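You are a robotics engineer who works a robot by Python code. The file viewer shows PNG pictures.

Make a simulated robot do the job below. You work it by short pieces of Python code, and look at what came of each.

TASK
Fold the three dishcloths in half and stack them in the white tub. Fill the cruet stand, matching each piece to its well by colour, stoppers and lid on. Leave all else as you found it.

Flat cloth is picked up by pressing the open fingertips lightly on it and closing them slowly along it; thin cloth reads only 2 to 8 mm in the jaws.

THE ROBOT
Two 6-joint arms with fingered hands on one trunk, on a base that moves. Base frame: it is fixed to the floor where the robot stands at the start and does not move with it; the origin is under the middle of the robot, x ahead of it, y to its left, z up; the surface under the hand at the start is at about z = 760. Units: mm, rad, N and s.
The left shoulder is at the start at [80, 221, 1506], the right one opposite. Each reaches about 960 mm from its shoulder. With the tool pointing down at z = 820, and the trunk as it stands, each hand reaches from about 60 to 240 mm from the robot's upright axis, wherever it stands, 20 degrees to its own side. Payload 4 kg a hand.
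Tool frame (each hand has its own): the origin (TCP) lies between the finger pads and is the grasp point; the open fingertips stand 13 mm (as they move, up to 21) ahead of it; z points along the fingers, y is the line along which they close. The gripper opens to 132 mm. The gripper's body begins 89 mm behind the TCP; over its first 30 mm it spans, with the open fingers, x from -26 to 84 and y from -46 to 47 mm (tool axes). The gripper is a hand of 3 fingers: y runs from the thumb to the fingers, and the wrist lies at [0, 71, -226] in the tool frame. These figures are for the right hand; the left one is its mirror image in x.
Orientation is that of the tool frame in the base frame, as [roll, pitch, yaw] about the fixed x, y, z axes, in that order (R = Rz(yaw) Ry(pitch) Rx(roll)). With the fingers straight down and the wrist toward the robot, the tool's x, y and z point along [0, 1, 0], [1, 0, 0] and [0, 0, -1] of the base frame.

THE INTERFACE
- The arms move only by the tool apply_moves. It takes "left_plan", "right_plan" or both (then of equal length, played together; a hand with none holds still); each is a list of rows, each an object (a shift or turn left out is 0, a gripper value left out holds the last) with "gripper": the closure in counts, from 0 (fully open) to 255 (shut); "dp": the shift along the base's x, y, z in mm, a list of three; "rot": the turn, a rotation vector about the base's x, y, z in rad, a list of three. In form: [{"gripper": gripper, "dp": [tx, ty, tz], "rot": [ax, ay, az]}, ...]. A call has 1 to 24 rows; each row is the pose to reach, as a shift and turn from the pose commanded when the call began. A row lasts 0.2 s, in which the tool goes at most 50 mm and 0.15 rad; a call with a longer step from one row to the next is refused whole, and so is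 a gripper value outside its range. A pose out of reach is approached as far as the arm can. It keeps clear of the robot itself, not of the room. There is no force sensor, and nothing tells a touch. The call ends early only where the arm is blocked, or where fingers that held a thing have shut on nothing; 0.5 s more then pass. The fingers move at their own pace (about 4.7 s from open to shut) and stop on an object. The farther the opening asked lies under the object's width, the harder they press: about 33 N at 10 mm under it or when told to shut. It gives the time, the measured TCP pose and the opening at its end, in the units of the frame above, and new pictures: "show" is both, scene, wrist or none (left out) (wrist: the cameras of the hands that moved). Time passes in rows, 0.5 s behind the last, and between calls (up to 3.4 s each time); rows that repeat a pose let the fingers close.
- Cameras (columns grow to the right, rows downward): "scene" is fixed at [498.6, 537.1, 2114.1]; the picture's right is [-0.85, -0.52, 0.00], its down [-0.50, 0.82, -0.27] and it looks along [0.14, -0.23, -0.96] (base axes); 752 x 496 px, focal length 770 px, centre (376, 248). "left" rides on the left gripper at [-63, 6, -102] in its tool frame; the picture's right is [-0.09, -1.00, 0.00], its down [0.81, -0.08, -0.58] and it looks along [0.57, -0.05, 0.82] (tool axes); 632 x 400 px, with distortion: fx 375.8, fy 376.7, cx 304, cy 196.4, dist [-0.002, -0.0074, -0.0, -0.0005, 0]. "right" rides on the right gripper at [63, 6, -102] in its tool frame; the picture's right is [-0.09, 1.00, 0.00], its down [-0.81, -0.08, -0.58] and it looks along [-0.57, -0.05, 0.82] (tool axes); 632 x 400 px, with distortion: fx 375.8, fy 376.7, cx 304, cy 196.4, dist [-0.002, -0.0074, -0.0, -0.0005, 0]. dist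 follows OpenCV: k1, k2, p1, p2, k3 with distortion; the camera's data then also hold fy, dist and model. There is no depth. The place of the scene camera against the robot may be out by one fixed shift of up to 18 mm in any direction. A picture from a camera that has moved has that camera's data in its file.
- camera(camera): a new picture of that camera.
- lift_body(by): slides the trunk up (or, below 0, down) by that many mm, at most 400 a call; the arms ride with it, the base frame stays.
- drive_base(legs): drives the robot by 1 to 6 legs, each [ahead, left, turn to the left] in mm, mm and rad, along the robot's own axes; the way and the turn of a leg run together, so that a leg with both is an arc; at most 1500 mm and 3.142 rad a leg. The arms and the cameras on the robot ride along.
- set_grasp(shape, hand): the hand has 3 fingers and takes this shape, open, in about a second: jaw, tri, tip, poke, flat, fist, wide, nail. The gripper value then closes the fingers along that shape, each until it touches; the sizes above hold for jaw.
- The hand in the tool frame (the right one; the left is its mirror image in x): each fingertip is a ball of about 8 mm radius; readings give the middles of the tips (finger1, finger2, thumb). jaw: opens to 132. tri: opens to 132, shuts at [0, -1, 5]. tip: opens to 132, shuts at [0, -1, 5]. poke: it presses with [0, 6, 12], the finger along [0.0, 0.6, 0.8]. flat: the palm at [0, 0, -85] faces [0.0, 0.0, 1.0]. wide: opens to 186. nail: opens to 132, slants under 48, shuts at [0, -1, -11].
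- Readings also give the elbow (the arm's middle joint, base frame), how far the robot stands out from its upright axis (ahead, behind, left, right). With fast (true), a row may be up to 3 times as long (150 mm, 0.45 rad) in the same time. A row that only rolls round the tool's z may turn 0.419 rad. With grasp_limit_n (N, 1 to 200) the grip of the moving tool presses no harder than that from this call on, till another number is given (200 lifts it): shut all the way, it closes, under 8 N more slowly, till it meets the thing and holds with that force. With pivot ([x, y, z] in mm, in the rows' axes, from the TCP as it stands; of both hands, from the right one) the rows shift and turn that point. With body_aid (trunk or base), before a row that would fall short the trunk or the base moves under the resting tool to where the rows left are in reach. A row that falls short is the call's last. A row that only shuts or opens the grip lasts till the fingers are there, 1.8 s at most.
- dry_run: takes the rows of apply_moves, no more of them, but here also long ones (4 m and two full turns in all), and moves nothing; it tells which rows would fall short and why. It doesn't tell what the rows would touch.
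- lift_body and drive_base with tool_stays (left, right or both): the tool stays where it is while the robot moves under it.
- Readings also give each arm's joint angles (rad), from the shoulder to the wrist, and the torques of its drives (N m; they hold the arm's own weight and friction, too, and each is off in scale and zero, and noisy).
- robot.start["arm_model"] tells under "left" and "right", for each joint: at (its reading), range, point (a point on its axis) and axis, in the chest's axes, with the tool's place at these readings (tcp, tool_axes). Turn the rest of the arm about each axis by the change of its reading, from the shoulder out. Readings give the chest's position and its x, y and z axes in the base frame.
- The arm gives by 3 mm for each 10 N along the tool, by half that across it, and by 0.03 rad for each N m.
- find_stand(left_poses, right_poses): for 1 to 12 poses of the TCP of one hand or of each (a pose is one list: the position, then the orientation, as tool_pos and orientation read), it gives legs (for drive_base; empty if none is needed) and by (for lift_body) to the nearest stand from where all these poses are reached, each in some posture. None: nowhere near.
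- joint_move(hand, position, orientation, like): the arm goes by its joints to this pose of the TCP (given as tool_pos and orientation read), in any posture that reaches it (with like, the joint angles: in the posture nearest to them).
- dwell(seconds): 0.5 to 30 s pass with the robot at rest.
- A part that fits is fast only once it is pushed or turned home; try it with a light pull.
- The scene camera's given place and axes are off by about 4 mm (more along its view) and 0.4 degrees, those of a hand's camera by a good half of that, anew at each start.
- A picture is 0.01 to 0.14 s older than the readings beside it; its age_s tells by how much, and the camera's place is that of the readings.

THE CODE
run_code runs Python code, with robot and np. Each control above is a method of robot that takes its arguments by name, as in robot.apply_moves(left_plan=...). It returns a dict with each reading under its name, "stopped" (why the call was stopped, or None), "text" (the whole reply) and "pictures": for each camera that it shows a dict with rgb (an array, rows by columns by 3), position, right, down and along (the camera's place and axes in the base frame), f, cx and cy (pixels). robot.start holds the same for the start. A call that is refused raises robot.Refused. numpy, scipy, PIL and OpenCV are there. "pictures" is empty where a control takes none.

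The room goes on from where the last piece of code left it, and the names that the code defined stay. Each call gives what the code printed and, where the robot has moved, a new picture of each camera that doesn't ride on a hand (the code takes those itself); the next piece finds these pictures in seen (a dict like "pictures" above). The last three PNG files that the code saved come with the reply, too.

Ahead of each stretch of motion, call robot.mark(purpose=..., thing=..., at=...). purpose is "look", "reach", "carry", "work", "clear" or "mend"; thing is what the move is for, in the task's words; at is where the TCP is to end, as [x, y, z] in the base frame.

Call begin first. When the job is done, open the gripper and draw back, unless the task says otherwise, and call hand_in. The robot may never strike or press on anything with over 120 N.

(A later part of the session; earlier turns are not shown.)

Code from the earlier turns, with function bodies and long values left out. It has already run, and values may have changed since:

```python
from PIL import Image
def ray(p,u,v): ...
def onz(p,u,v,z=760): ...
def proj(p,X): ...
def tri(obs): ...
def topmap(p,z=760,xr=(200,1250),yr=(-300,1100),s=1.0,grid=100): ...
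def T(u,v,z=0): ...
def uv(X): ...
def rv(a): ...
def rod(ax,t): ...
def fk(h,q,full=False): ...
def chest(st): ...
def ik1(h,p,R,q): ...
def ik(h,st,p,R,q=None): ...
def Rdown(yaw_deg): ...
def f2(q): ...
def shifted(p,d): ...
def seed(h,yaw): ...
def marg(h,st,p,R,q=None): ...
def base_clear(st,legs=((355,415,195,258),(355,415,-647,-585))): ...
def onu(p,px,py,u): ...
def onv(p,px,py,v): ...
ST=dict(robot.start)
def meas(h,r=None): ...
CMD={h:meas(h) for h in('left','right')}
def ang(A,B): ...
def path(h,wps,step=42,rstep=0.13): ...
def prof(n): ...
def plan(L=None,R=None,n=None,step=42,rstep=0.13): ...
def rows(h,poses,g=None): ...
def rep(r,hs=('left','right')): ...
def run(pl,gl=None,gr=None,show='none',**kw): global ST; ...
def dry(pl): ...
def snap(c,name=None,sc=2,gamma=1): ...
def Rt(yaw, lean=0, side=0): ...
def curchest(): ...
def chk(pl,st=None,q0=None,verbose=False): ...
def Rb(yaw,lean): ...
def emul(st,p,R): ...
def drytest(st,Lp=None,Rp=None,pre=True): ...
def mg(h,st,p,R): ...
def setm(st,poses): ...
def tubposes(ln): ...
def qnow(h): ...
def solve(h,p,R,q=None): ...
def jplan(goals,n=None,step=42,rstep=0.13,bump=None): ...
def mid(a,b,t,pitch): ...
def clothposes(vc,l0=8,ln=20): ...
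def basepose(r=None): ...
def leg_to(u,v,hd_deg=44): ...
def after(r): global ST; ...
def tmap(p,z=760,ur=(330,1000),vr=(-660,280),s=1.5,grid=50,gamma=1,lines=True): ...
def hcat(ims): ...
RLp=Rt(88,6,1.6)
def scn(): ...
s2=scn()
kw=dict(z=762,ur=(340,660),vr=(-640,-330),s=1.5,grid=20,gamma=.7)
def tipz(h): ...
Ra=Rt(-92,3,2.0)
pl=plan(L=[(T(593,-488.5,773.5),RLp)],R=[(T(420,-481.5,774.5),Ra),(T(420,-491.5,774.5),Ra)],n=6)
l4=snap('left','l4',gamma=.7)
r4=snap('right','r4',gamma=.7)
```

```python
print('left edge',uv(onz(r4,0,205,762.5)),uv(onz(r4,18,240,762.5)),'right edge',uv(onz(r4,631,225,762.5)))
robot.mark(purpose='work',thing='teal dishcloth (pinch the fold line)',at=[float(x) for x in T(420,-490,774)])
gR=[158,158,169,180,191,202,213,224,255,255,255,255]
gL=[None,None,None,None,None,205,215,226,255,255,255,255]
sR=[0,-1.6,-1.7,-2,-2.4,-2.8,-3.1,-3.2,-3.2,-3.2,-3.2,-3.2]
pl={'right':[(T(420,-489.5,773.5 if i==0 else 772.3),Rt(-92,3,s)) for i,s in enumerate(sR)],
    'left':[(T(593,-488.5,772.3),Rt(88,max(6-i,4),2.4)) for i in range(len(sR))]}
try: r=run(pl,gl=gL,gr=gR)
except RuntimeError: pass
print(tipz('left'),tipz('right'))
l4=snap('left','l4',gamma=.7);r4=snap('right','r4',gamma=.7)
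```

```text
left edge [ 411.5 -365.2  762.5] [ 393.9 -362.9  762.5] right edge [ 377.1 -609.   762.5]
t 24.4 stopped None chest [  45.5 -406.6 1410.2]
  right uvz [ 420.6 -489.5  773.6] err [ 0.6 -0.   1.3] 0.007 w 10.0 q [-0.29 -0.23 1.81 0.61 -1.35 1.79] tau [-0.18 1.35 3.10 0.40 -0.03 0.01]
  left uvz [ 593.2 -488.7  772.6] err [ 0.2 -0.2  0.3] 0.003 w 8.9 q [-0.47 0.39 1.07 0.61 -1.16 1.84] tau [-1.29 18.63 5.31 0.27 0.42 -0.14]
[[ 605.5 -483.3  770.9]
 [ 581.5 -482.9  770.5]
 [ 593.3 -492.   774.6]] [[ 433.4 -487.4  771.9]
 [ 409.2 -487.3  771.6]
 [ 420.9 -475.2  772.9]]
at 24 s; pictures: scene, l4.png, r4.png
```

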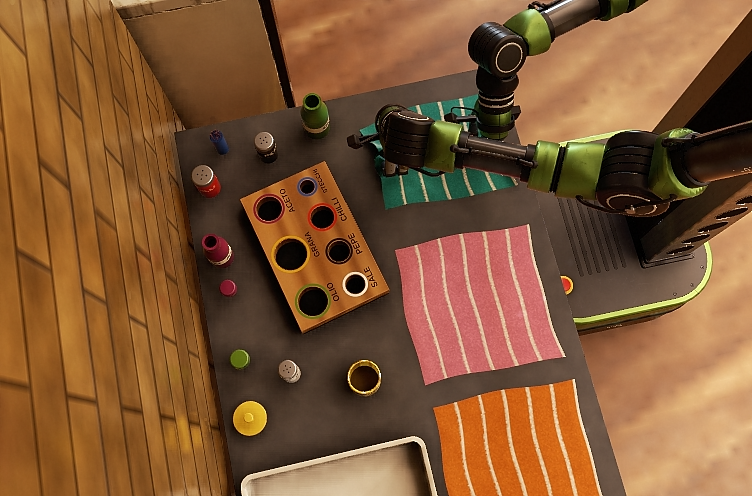

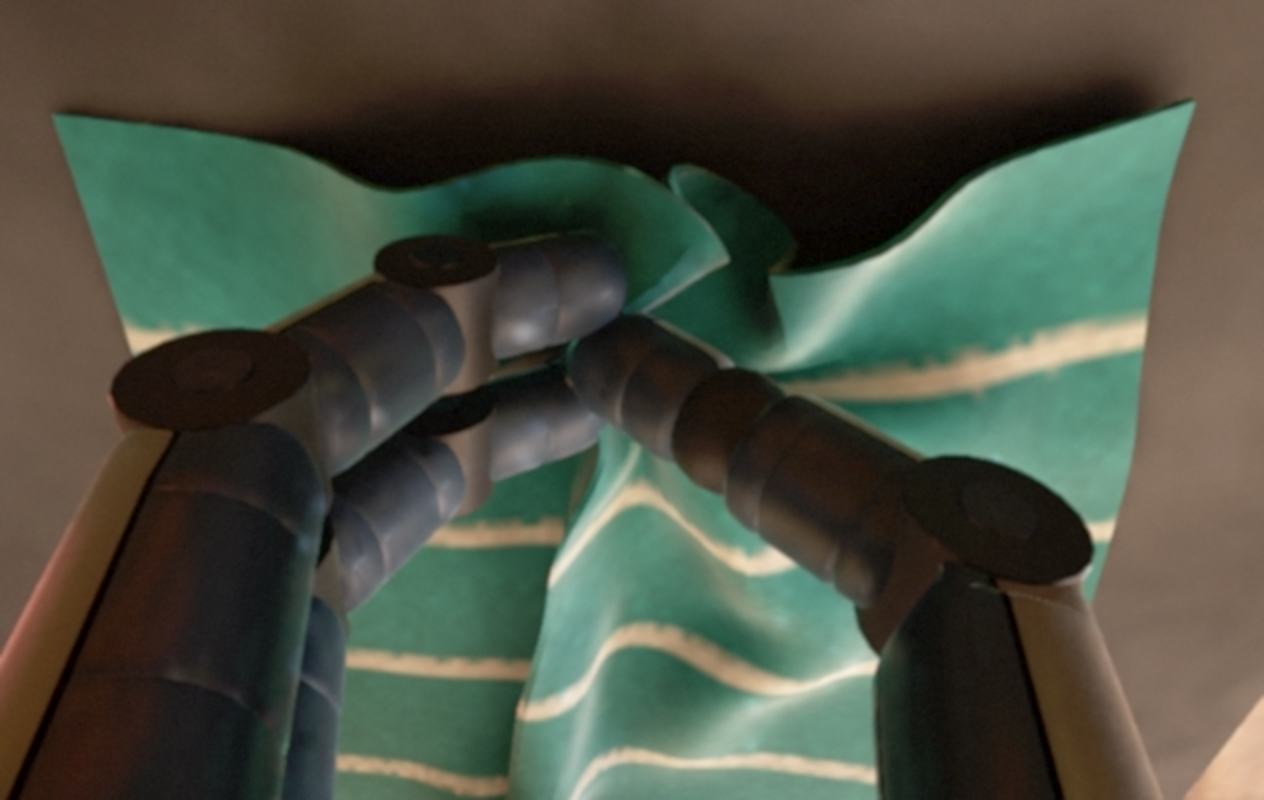

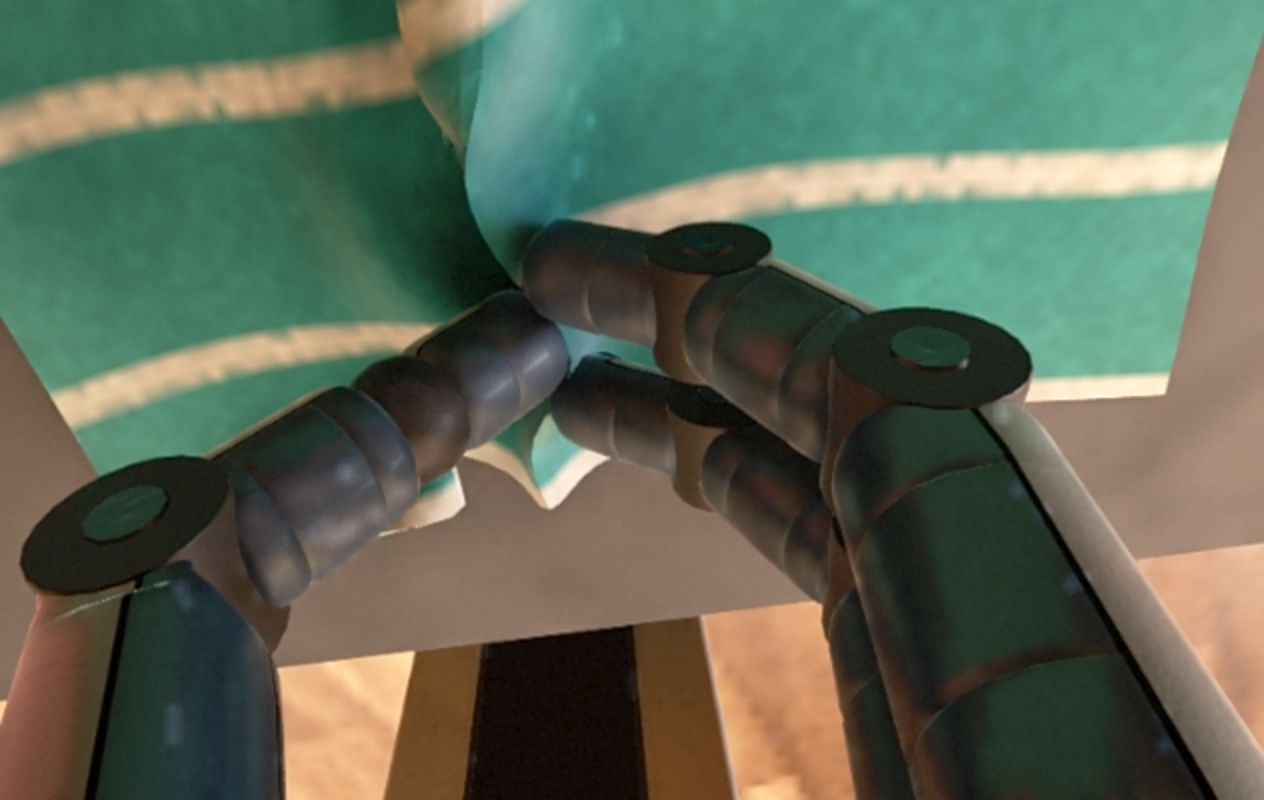

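```python
print('far',uv(onz(l4,62,170,762.5)),uv(onz(l4,573,168,762.5)),'near',uv(onz(r4,25,200,762.5)),uv(onz(r4,612,85,762.5)))
robot.mark(purpose='work',thing='teal dishcloth (lift by the fold line so it folds in half)',at=[float(x) for x in T(593,-488.5,835)])
pl=plan(L=[(T(593,-488.5,835),Rt(88,7,0))],R=[(T(421,-488,835),Rt(-92,7,0))],n=6)
r=run(pl);print(tipz('left'),tipz('right'))
l4=snap('left','l4',gamma=.7);r4=snap('right','r4',gamma=.7)
```

```text
far [ 583.2 -401.4  762.5] [ 597.9 -579.   762.5] near [ 419.1 -389.9  762.5] [ 431.5 -592.6  762.5]
t 26.2 stopped None chest [  46.1 -406.5 1410.2]
  left uvz [ 593.6 -488.7  834.6] err [ 0.6 -0.2 -0.4] 0.004 w 6.7 q [-0.47 0.32 1.35 0.59 -1.28 1.92] tau [-1.17 19.02 5.72 0.12 0.30 -0.05]
  right uvz [ 420.7 -487.7  834.1] err [-0.3  0.3 -0.9] 0.004 w 7.8 q [-0.27 -0.28 2.01 0.64 -1.42 1.82] tau [1.20 3.05 5.90 0.24 0.33 -0.09]
[[ 605.8 -484.1  834.4]
 [ 582.7 -481.8  830.4]
 [ 592.9 -491.4  834.7]] [[ 433.4 -484.4  832.9]
 [ 409.7 -482.9  831.4]
 [ 421.4 -473.   834.2]]
at 26 s; pictures: scene, l4.png, r4.png
```

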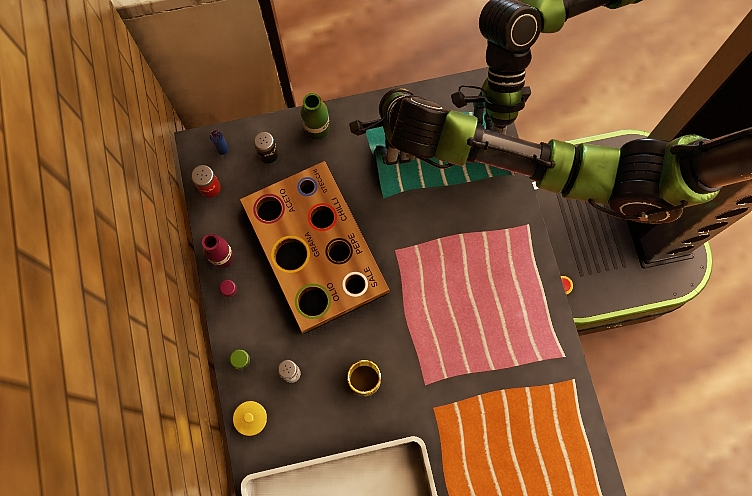

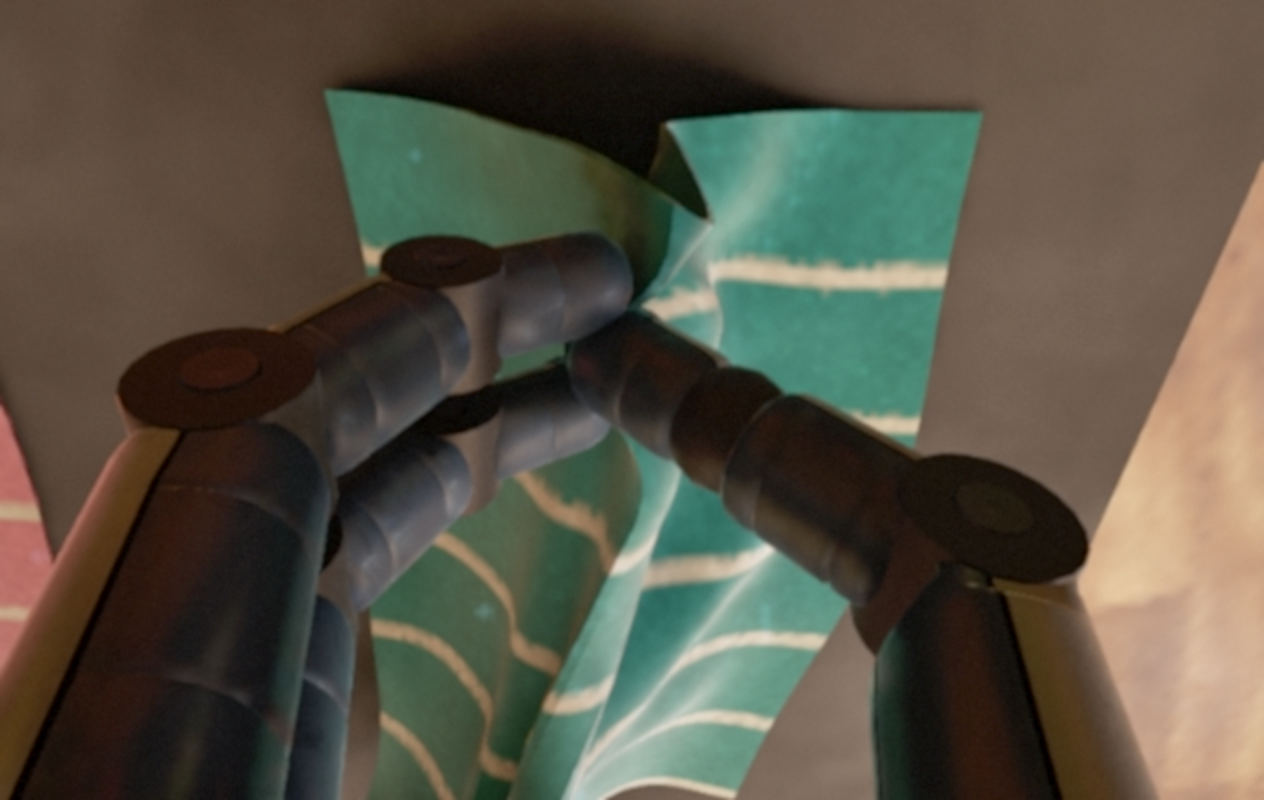

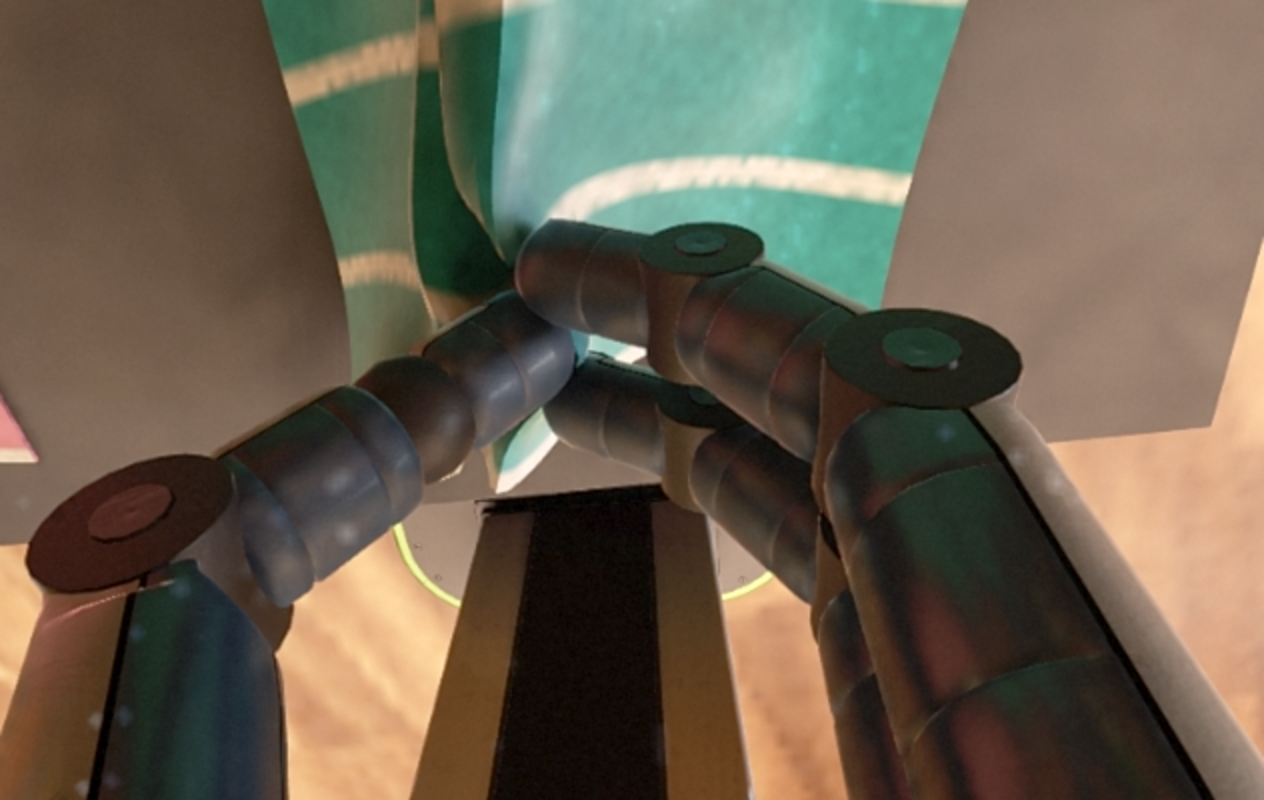

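```python
s2=scn()
print('far',uv(onz(l4,181,125,762.5)),uv(onz(l4,473,135,762.5)),uv(onz(l4,163,44,762.5)),uv(onz(l4,490,56,762.5)))
print('near',uv(onz(r4,168,135,762.5)),uv(onz(r4,454,95,762.5)))
kw=dict(z=762,ur=(340,660),vr=(-640,-330),s=1.5,grid=20,gamma=.7)
hcat([tmap(s2,**kw),tmap(l4,**kw),tmap(r4,**kw)]).save('m2.png')
```

```text
far [ 584.  -428.2  762.5] [ 587.3 -575.   762.5] [ 621.3 -423.6  762.5] [ 625.  -572.5  762.5]
near [ 417.7 -417.   762.5] [ 420.  -558.8  762.5]
at 26 s; pictures: m2.png
```

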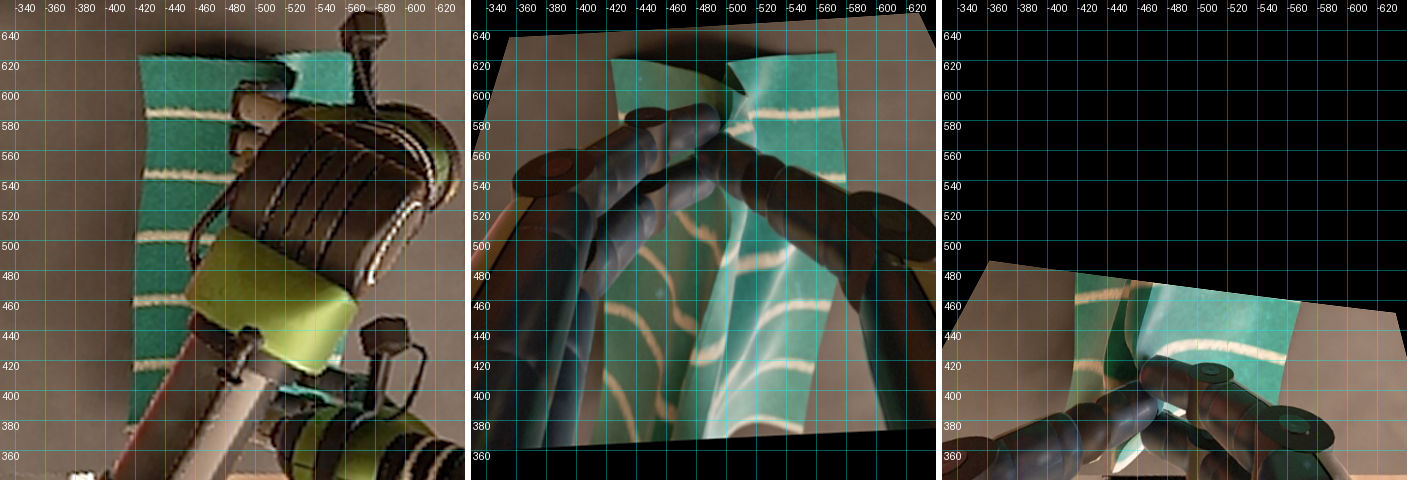

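```python
robot.mark(purpose='work',thing='teal dishcloth (lift by the fold line so it folds in half)',at=[float(x) for x in T(595,-487,990)])
pl=plan(L=[(T(595,-487,912),Rt(90,11,0))],R=[(T(421,-487,912),Rt(-90,11,0))],n=5)
chk(pl);r=dry(pl)
if 'every row is in reach' in r['text']:
    run(pl);after(robot.lift_body(by=78))
    l5=snap('left','l4',gamma=.7);r5=snap('right','r4',gamma=.7);s3=scn()
    Image.fromarray(s3['rgb'][20:240,300:600]).resize((1200,880),Image.BICUBIC).save('z1.png')
```

```text
left 5 bad [] qmin [-0.47 0.30 1.38 0.53 -1.39 1.93] qmax [-0.46 0.31 1.59 0.59 -1.29 2.03] end [-0.47 0.30 1.59 0.53 -1.39 2.03] maxstep 0.07
    elbow end [ 254.7 -257.6 1063.5] zmin 1063 vmax -257 wrist end [ 551.9 -416.3 1133.4] umax 566 vmax -416
right 5 bad [] qmin [-0.29 -0.27 2.04 0.62 -1.57 1.84] qmax [-0.28 -0.26 2.22 0.63 -1.45 1.90] end [-0.29 -0.26 2.22 0.62 -1.57 1.90] maxstep 0.06
    elbow end [  59.7 -646.7 1037.9] zmin 1038 vmax -646 wrist end [ 378.  -557.7 1133.5] umax 389 vmax -558
5 rows: every row is in reach
left fingertips at the last pose, as now bent (base frame): [[772.0, 75.0, 912.0], [755.0, 59.0, 907.0], [769.0, 60.0, 913.0]]
right fingertips at the last pose, as now bent (base frame): [[647.0, -46.0, 911.0], [630.0, -63.0, 907.0], [631.0, -48.0, 911.0]]
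t 27.9 stopped None chest [  46.  -406.4 1410.2]
  left uvz [ 594.8 -487.4  911.5] err [-0.2 -0.4 -0.5] 0.005 w 6.7 q [-0.48 0.29 1.59 0.53 -1.40 2.04] tau [-1.27 18.73 5.98 0.04 0.45 -0.12]
  right uvz [ 420.9 -487.6  910.7] err [-0.1 -0.6 -1.3] 0.004 w 7.4 q [-0.28 -0.28 2.23 0.62 -1.57 1.89] tau [1.20 3.33 5.60 0.21 0.22 -0.03]
t 29.6 stopped None chest [  46.2 -406.5 1488.1]
  left uvz [ 595.4 -487.8  989. ] err [0. 0. 0.] 0.000 w 6.7 q [-0.48 0.29 1.60 0.53 -1.39 2.04] tau [-0.79 17.51 6.20 0.09 0.50 -0.12]
  right uvz [ 421.4 -487.   988.5] err [0. 0. 0.] 0.000 w 7.4 q [-0.28 -0.27 2.23 0.62 -1.56 1.90] tau [1.42 3.85 5.74 0.33 0.22 -0.10]
  base [  43.7 -406.4 1488.1] hd 43.02 [315.6, -260.8, 0.752]
at 30 s; pictures: scene, l4.png, r4.png, z1.png
```

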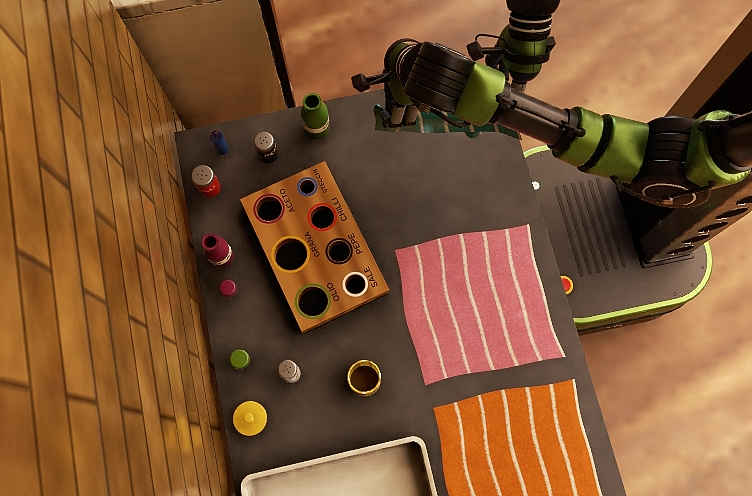

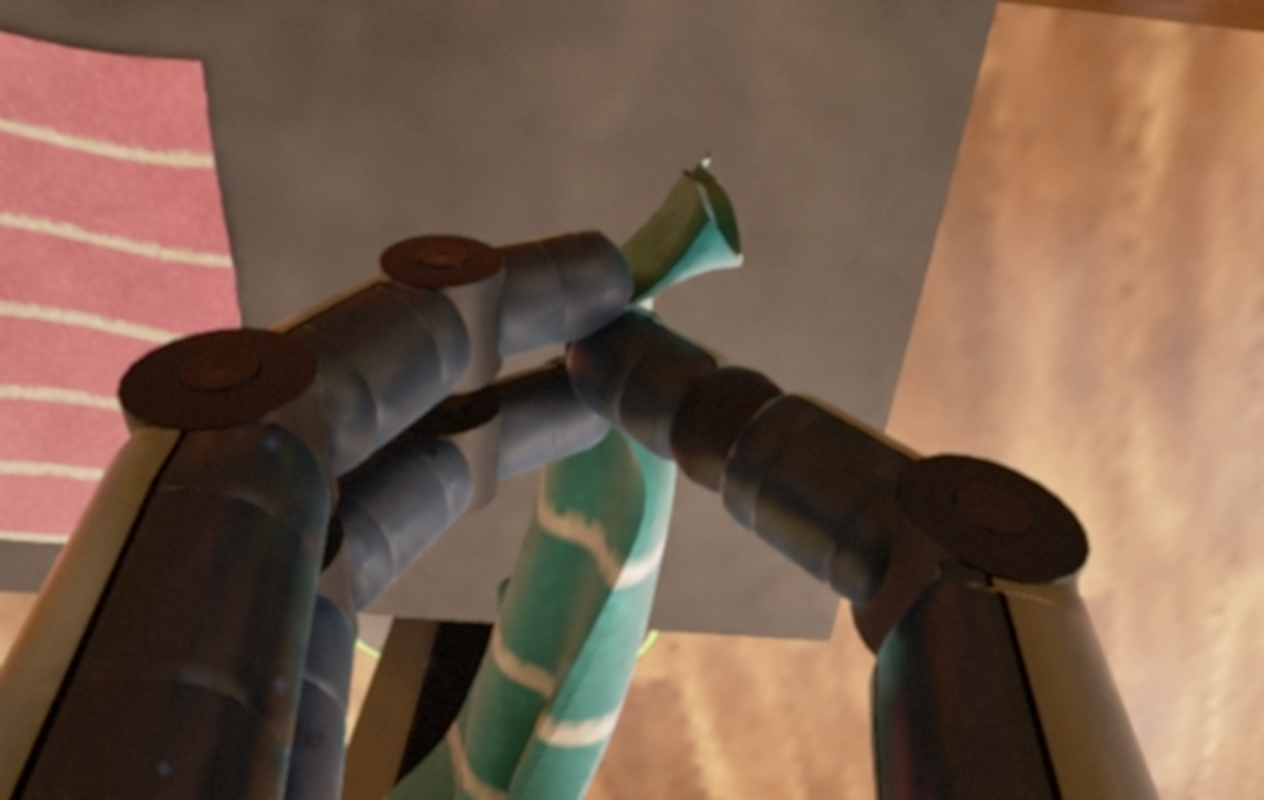

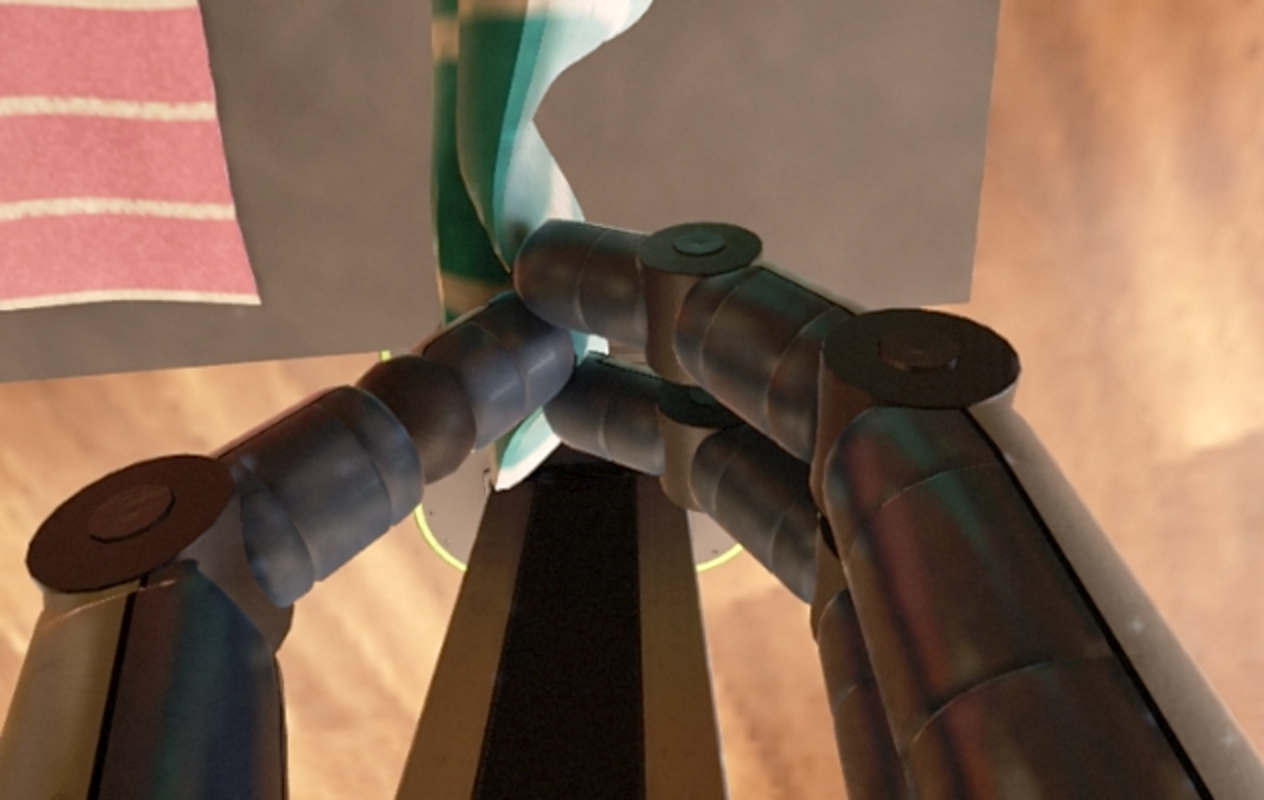

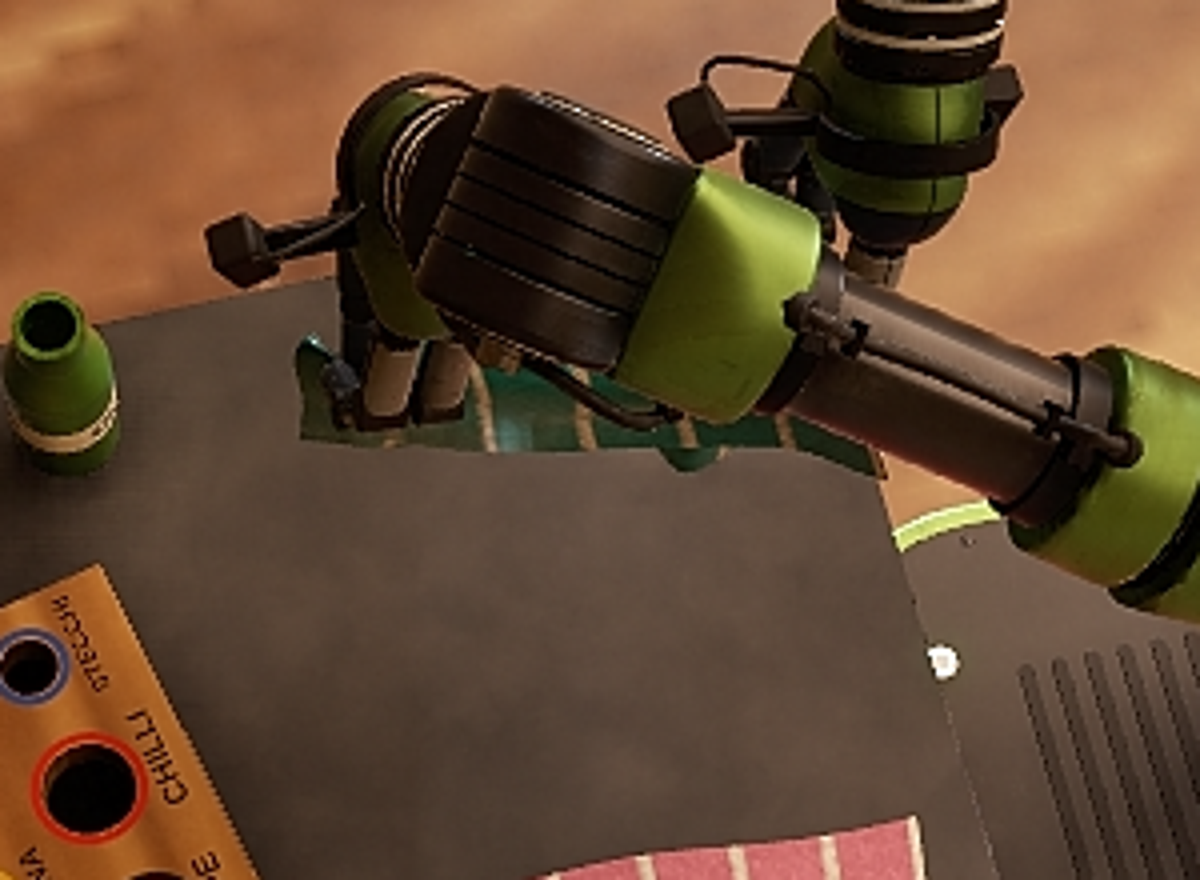

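```python
robot.mark(purpose='carry',thing='teal dishcloth to the white tub',at=[float(x) for x in T(893,185,990)])
lg=leg_to(172,-128);print(lg)
after(robot.drive_base(legs=[lg]))
pl=plan(L=[(T(790,-60,992),Rt(90,13,4)),(T(893,150,985),Rt(90,15,10))],R=[(T(616,-60,992),Rt(-90,13,4)),(T(719,150,985),Rt(-90,15,10))])
chk(pl);r=dry(pl)
```

```text
[125.90724017384075, 279.52772107445793, 0.017132782934734303]
t 32.4 stopped None chest [ 172.3 -131.1 1488.2]
  left uvz [ 722.8 -202.8  989.1] err [0. 0. 0.] 0.000 w 6.7 q [-0.48 0.29 1.60 0.53 -1.39 2.03] tau [-1.36 17.82 6.33 0.09 0.47 -0.13]
  right uvz [ 548.6 -205.9  988.8] err [0. 0. 0.] 0.000 w 7.4 q [-0.28 -0.27 2.23 0.62 -1.57 1.90] tau [0.69 2.56 5.85 0.16 0.27 -0.01]
  base [ 169.8 -131.1 1488.2] hd 44.00 [211.9, 24.7, 0.772]
left 11 bad [] qmin [-0.43 0.30 1.07 0.54 -1.60 1.33] qmax [0.16 0.62 1.59 0.58 -1.42 1.99] end [0.16 0.62 1.07 0.56 -1.56 1.33] maxstep 0.10
    elbow end [ 494.9  127.2 1206.7] zmin 1141 vmax 127 wrist end [ 834.7  181.8 1211.8] umax 835 vmax 182
right 11 bad [] qmin [-0.77 -0.23 1.13 0.50 -1.53 1.94] qmax [-0.34 0.55 2.19 0.60 -0.93 2.16] end [-0.77 0.55 1.13 0.54 -0.93 2.10] maxstep 0.16
    elbow end [ 412.6 -195.9 1188.5] zmin 1111 vmax -196 wrist end [ 660.8   42.5 1187.3] umax 661 vmax 43
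11 rows: every row is in reach
left fingertips at the last pose, as now bent (base frame): [[544.0, 738.0, 988.0], [526.0, 724.0, 981.0], [541.0, 724.0, 986.0]]
right fingertips at the last pose, as now bent (base frame): [[419.0, 618.0, 987.0], [402.0, 602.0, 982.0], [404.0, 616.0, 988.0]]
at 33 s; pictures: scene
```

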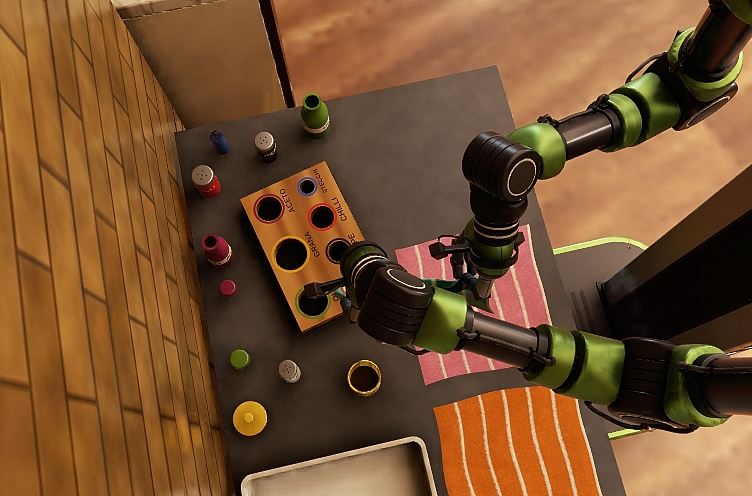

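```python
def toolcam(h):
    s=1 if h=='right' else -1
    return dict(position=np.array([63.*s,6,-102]),right=np.array([-0.09,1.0*s,0])/np.hypot(.09,1)*1,down=np.array([-0.81*s,-0.08,-0.58]),along=np.array([-0.57*s,-0.05,0.82]),f=375.8,fy=376.7,cx=304,cy=196.4)
pR,RR_=meas('right');r6=snap('right')
def totool(p,h,px,py,x):
    P,R=meas(h);o,d=ray(p,px,py);o=R.T@(o-P);d=R.T@d;return o+d*(x-o[0])/d[0]
print('finger knuckles',totool(r6,'right',350,123,21),totool(r6,'right',461,177,22),'edge',totool(r6,'right',510,180,22),totool(r6,'right',631,380,22))
print('thumb',totool(r6,'right',65,255,11),totool(r6,'right',12,275,11),totool(r6,'right',205,205,9))
robot.mark(purpose='carry',thing='teal dishcloth to the white tub',at=[float(x) for x in T(893,180,985)])
pl=plan(L=[(T(790,-60,992),Rt(90,13,4)),(T(893,180,985),Rt(90,15,10))],R=[(T(616,-60,992),Rt(-90,13,2)),(T(719,180,985),Rt(-90,15,4))],step=38)
run(pl)
l5=snap('left','l4',gamma=.7);r5=snap('right','r4',gamma=.7)
```

```text
finger knuckles [ 21.   15.4 -12.2] [ 22.   33.4 -42.7] edge [ 22.   41.5 -44.9] [ 22.   37.5 -82.4]
thumb [ 11.  -48.8 -44.6] [ 11.  -57.5 -49.6] [  9.  -22.6 -27.1]
t 36.3 stopped None chest [ 172.7 -131.1 1488.2]
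  left uvz [835.5  42.7 990.8] err [ -57.5 -137.3    5.8] 0.061 w 6.7 q [-0.00 0.43 1.42 0.58 -1.61 1.57] tau [-1.19 21.78 5.88 0.15 0.57 -0.19]
  right uvz [659.7  40.5 990.7] err [ -59.3 -139.5    5.7] 0.028 w 7.4 q [-0.72 0.26 1.62 0.43 -1.23 2.20] tau [0.86 15.65 5.81 0.23 0.41 -0.08]
at 37 s; pictures: scene, l4.png, r4.png
```

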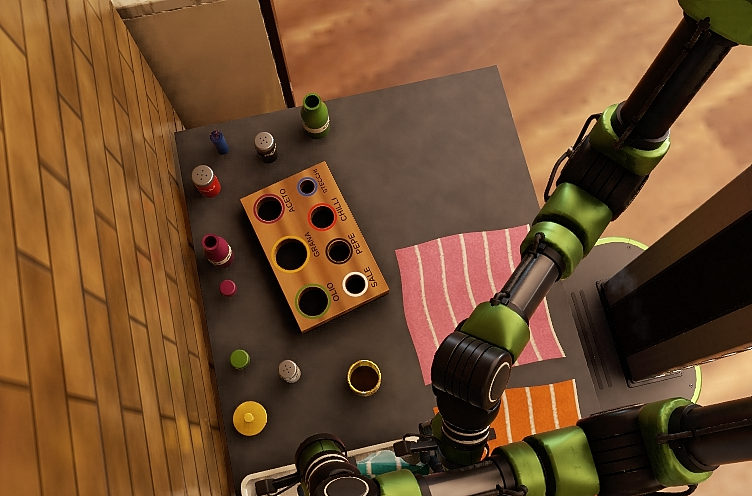

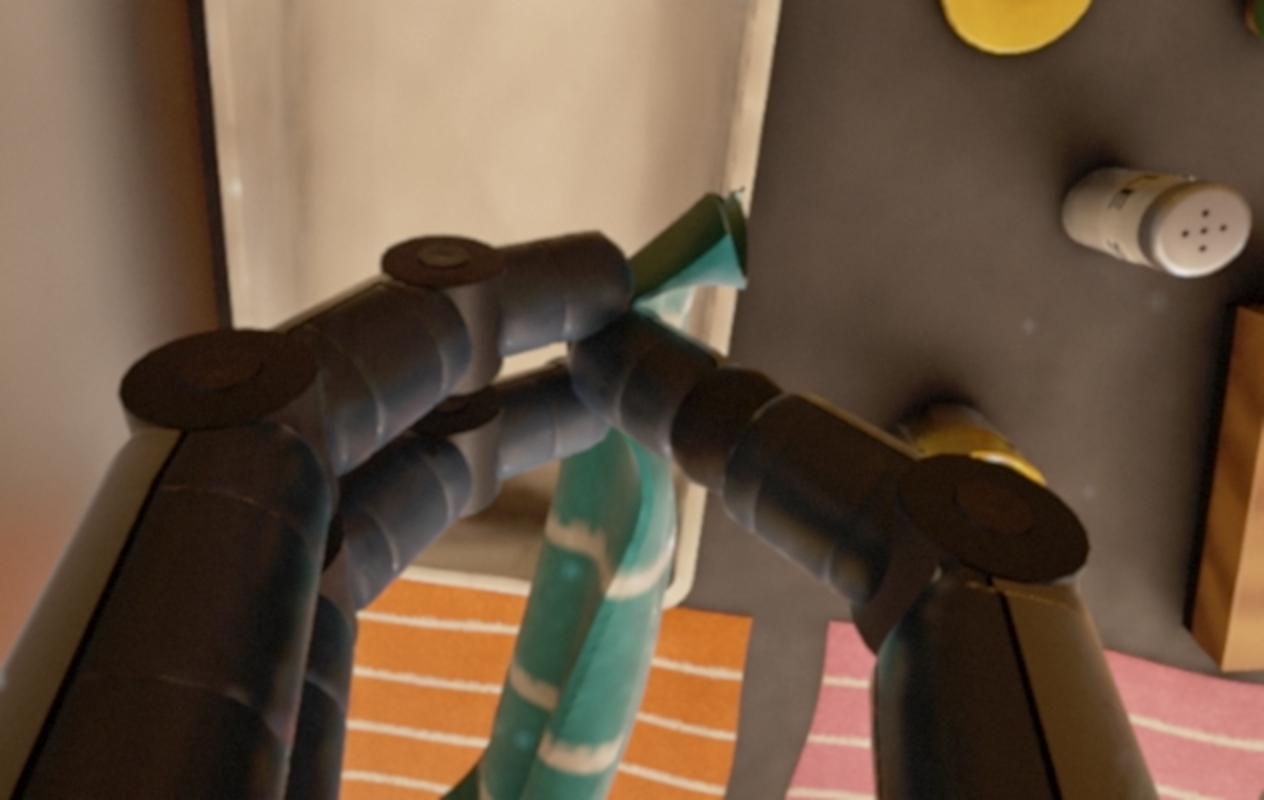

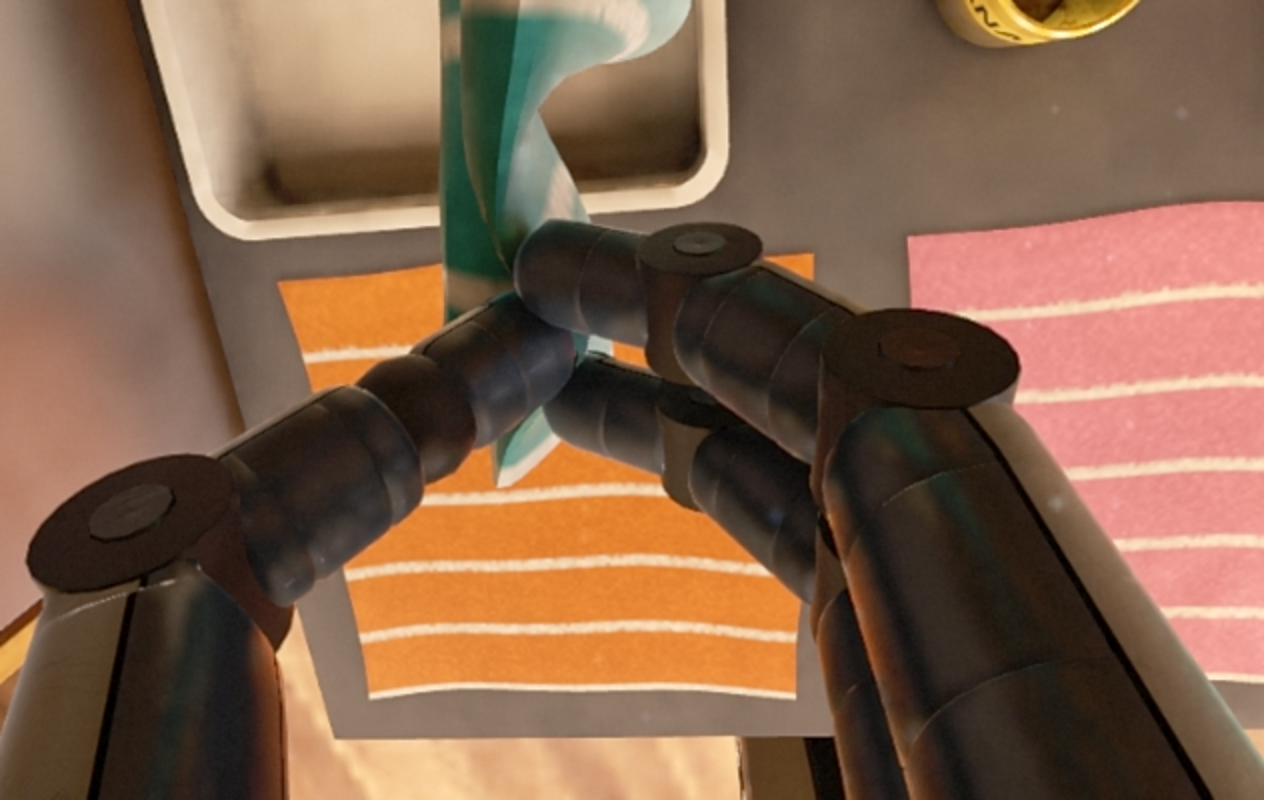

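```python
print(ST['text'][-900:]);print([k for k in ST.keys()])
```

```text
368.0, 1163.0]
right_tool_pos: [446.4, 487.4, 990.7]
right_orientation: [-3.088, -0.241, 0.759]
right_gripper_width: 7.4
right_shape: jaw
right_fingertips: [[12.3, -3.8, 2.7], [-11.4, -4.4, 1.3], [0.2, -14.7, 0.0]]
right_joint angles: [-0.719, 0.264, 0.0, 1.625, 0.431, -1.229, 2.197]
right_joint torques: [0.86, 15.65, 1.45, 5.81, 0.23, 0.41, -0.08]
right_elbow: [435.0, 53.0, 1136.0]
right hand out of reach, approached as far as the arm can: row 8 (row 8: the arm would meet the other arm; short by 3.0 mm and 0.0 rad)
left joints allow a turn about the tool's z of: [0.175, 0.0]
right joints allow a turn about the tool's z of: [0.0, 0.0]
trunk travel left (down, up): [-741.0, 99.0]
robot x, y, heading: [211.9, 24.6, 0.772]
stands out: [720.0, 290.0, 290.0, 320.0]
chest position: [215.3, 25.6, 1488.2]
chest axes: [[0.7195, 0.6945, -0.0026], [-0.6945, 0.7195, -0.0006], [0.0014, 0.0022, 1.0]]
['stopped', 'text', 'clock', 'left_tool_pos', 'left_orientation', 'left_gripper_width', 'left_shape', 'left_fingertips', 'left_joint angles', 'left_joint torques', 'left_elbow', 'right_tool_pos', 'right_orientation', 'right_gripper_width', 'right_shape', 'right_fingertips', 'right_joint angles', 'right_joint torques', 'right_elbow', 'right hand out of reach, approached as far as the arm can', "left joints allow a turn about the tool's z of", "right joints allow a turn about the tool's z of", 'trunk travel left (down, up)', 'robot x, y, heading', 'stands out', 'chest position', 'chest axes', 'pictures']
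at 37 s; pictures: none, as the robot has not moved
```

```python
for h in CMD: CMD[h]=meas(h)
_run=run
def run(pl,gl=None,gr=None,check=True,**kw):
    if check:
        n=len(next(iter(pl.values())));idx=np.unique(np.round(np.linspace(0,n-1,min(n,24))).astype(int));G={'left':gl,'right':gr}
        d=robot.dry_run(**{h+'_plan':rows(h,[ps[i] for i in idx],[G[h][i] for i in idx] if isinstance(G[h],(list,np.ndarray)) else G[h]) for h,ps in pl.items()})
        if 'every row is in reach' not in d['text']:
            print(d['text']);chk(pl);raise RuntimeError('dry run fails; nothing moved')
    r=_run(pl,gl,gr,**kw)
    if 'out of reach' in r['text']:
        print([l for l in r['text'].split('\n') if 'out of reach' in l])
        for h in pl: CMD[h]=meas(h)
        raise RuntimeError('fell short')
    return r
pl=plan(L=[(T(893,187,1008),Rt(90,15,9))],R=[(T(719,187,1008),Rt(-90,15,14))],step=34)
run(pl)
after(robot.lift_body(by=-78))
l5=snap('left','l4',gamma=.7);r5=snap('right','r4',gamma=.7)
```

```text
right hand would fall short: row 1, 2, 3, 4, 5, 6 (row 1: the arm would meet the other arm; short by 13.0 mm and 0.017 rad; the last pose is in reach with the trunk moved by -150.0 mm; with body_aid the robot looks for a place from which the rows are in reach)
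left fingertips at the last pose, as now bent (base frame): [[518.0, 766.0, 1011.0], [500.0, 752.0, 1004.0], [515.0, 752.0, 1009.0]]
right fingertips at the last pose, as now bent (base frame): [[394.0, 644.0, 1010.0], [376.0, 629.0, 1005.0], [378.0, 643.0, 1012.0]]
left 6 bad [] qmin [0.03 0.46 1.09 0.59 -1.64 1.30] qmax [0.23 0.65 1.37 0.59 -1.62 1.53] end [0.23 0.65 1.09 0.59 -1.64 1.30] maxstep 0.07
    elbow end [ 499.9  145.5 1214.1] zmin 1169 vmax 146 wrist end [ 834.7  222.8 1234.2] umax 835 vmax 223
right 6 bad [] qmin [-0.79 0.31 1.08 0.44 -1.19 2.11] qmax [-0.73 0.60 1.56 0.58 -0.87 2.19] end [-0.79 0.60 1.08 0.58 -0.87 2.11] maxstep 0.12
    elbow end [ 419.6 -179.8 1201.4] zmin 1142 vmax -180 wrist end [ 660.8   65.7 1202.3] umax 661 vmax 66
Traceback (most recent call last):
  File "code32", line 17, in <module>
    run(pl)
    ~~~^^^^
  File "code32", line 9, in run
    print(d['text']);chk(pl);raise RuntimeError('dry run fails; nothing moved')
                             ^^^^^^^^^^^^^^^^^^^^^^^^^^^^^^^^^^^^^^^^^^^^^^^^^^
RuntimeError: dry run fails; nothing moved
at 37 s; pictures: scene
```

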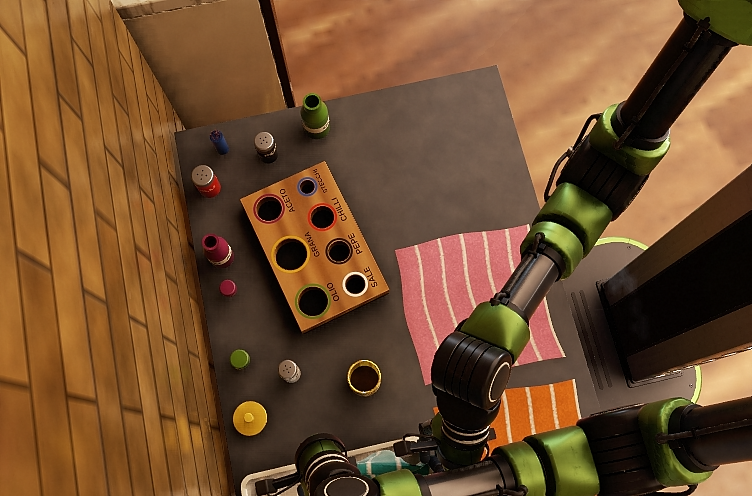

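```python
def dry2(pl):
    n=len(next(iter(pl.values())));idx=np.unique(np.round(np.linspace(0,n-1,min(n,24))).astype(int))
    d=robot.dry_run(**{h+'_plan':rows(h,[ps[i] for i in idx]) for h,ps in pl.items()})
    t='\n'.join(l for l in d['text'].split('\n') if 'fingertips' not in l);print(n,t[:600]);return 'every row is in reach' in t
for sd in(22,28,34):
    pl=plan(L=[(T(850,70,996),Rt(90,15,7)),(T(893,187,1008),Rt(90,15,13))],R=[(T(675,70,996),Rt(-90,14,sd-8)),(T(719,187,1008),Rt(-90,13,sd))],step=34)
    # laying path emulated 78 mm higher
    zs=[930,895,868,825,780];vf=[187,176,172,125,76];vn=[187,184,163,115,66]
    pl['left']+=[(T(893,v,z+78),Rt(90,15,s)) for v,z,s in zip(vf,zs,[13,12,10,3,-4])]
    pl['right']+=[(T(719,v,z+78),Rt(-90,13,s)) for v,z,s in zip(vn,zs,[sd,sd,sd-4,sd-12,6])]
    print(sd);dry2(pl)
chk(pl)
```

```text
22
12 every row is in reach
28
13 every row is in reach
34
13 every row is in reach
left 13 bad [12] qmin [0.02 0.45 0.27 0.51 -1.63 0.94] qmax [0.20 0.83 1.38 0.90 -1.14 1.54] end [0.13 0.83 0.27 0.90 -1.14 0.94] maxstep 0.46
    elbow end [ 547.3  125.1 1262.3] zmin 1168 vmax 138 wrist end [ 831.8  161.1 1071.9] umax 835 vmax 207
right 13 bad [] qmin [-0.71 0.21 0.91 0.50 -1.18 1.58] qmax [-0.63 0.50 1.62 1.24 -0.70 2.16] end [-0.66 0.47 0.91 0.69 -0.80 1.82] maxstep 0.34
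    elbow end [ 409.  -229.2 1171.1] zmin 1129 vmax -217 wrist end [ 668.4  -27.3 1069.2] umax 668 vmax 5
at 37 s; pictures: scene
```

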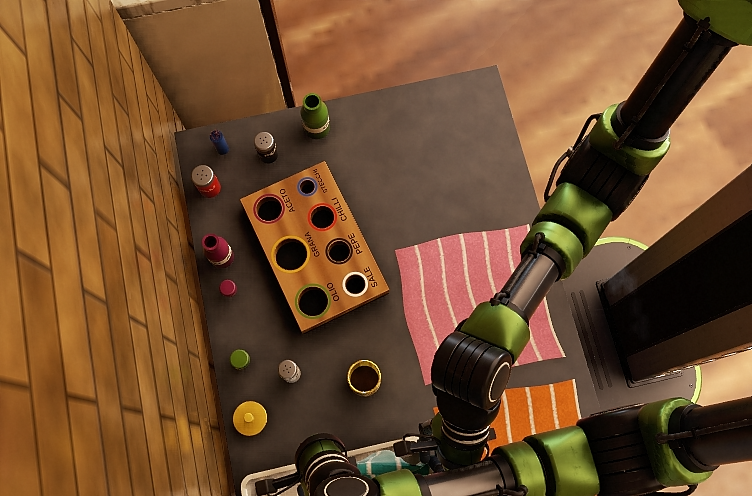

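```python
pl=plan(L=[(T(850,70,996),Rt(90,15,7)),(T(893,187,1008),Rt(90,16,13))],R=[(T(675,70,996),Rt(-90,14,15)),(T(719,187,1008),Rt(-90,13,24))],step=34)
run(pl)
after(robot.lift_body(by=-78))
l5=snap('left','l4',gamma=.7);r5=snap('right','r4',gamma=.7)
```

```text
t 39.0 stopped None chest [ 173.6 -129.9 1488.2]
  left uvz [ 893.2  187.3 1008.1] err [0.2 0.3 0.1] 0.005 w 6.7 q [0.20 0.62 1.16 0.52 -1.64 1.32] tau [-1.27 24.02 5.89 0.20 0.31 -0.08]
  right uvz [ 719.4  187.6 1007.9] err [ 0.4  0.6 -0.1] 0.006 w 6.7 q [-0.75 0.53 1.15 0.82 -0.81 1.98] tau [1.39 21.33 6.09 0.29 0.38 -0.06]
t 40.8 stopped None chest [ 173.  -130.2 1410.6]
  left uvz [892.9 186.9 931.6] err [0. 0. 0.] 0.000 w 6.7 q [0.20 0.62 1.16 0.52 -1.64 1.32] tau [-1.08 23.99 5.72 0.18 0.43 -0.20]
  right uvz [718.7 186.4 930.5] err [0. 0. 0.] 0.000 w 6.7 q [-0.75 0.53 1.15 0.82 -0.81 1.98] tau [0.72 22.60 5.60 0.35 0.53 -0.12]
  base [ 170.5 -130.2 1410.6] hd 43.99 [212.0, 24.6, 0.772]
at 41 s; pictures: scene, l4.png, r4.png
```

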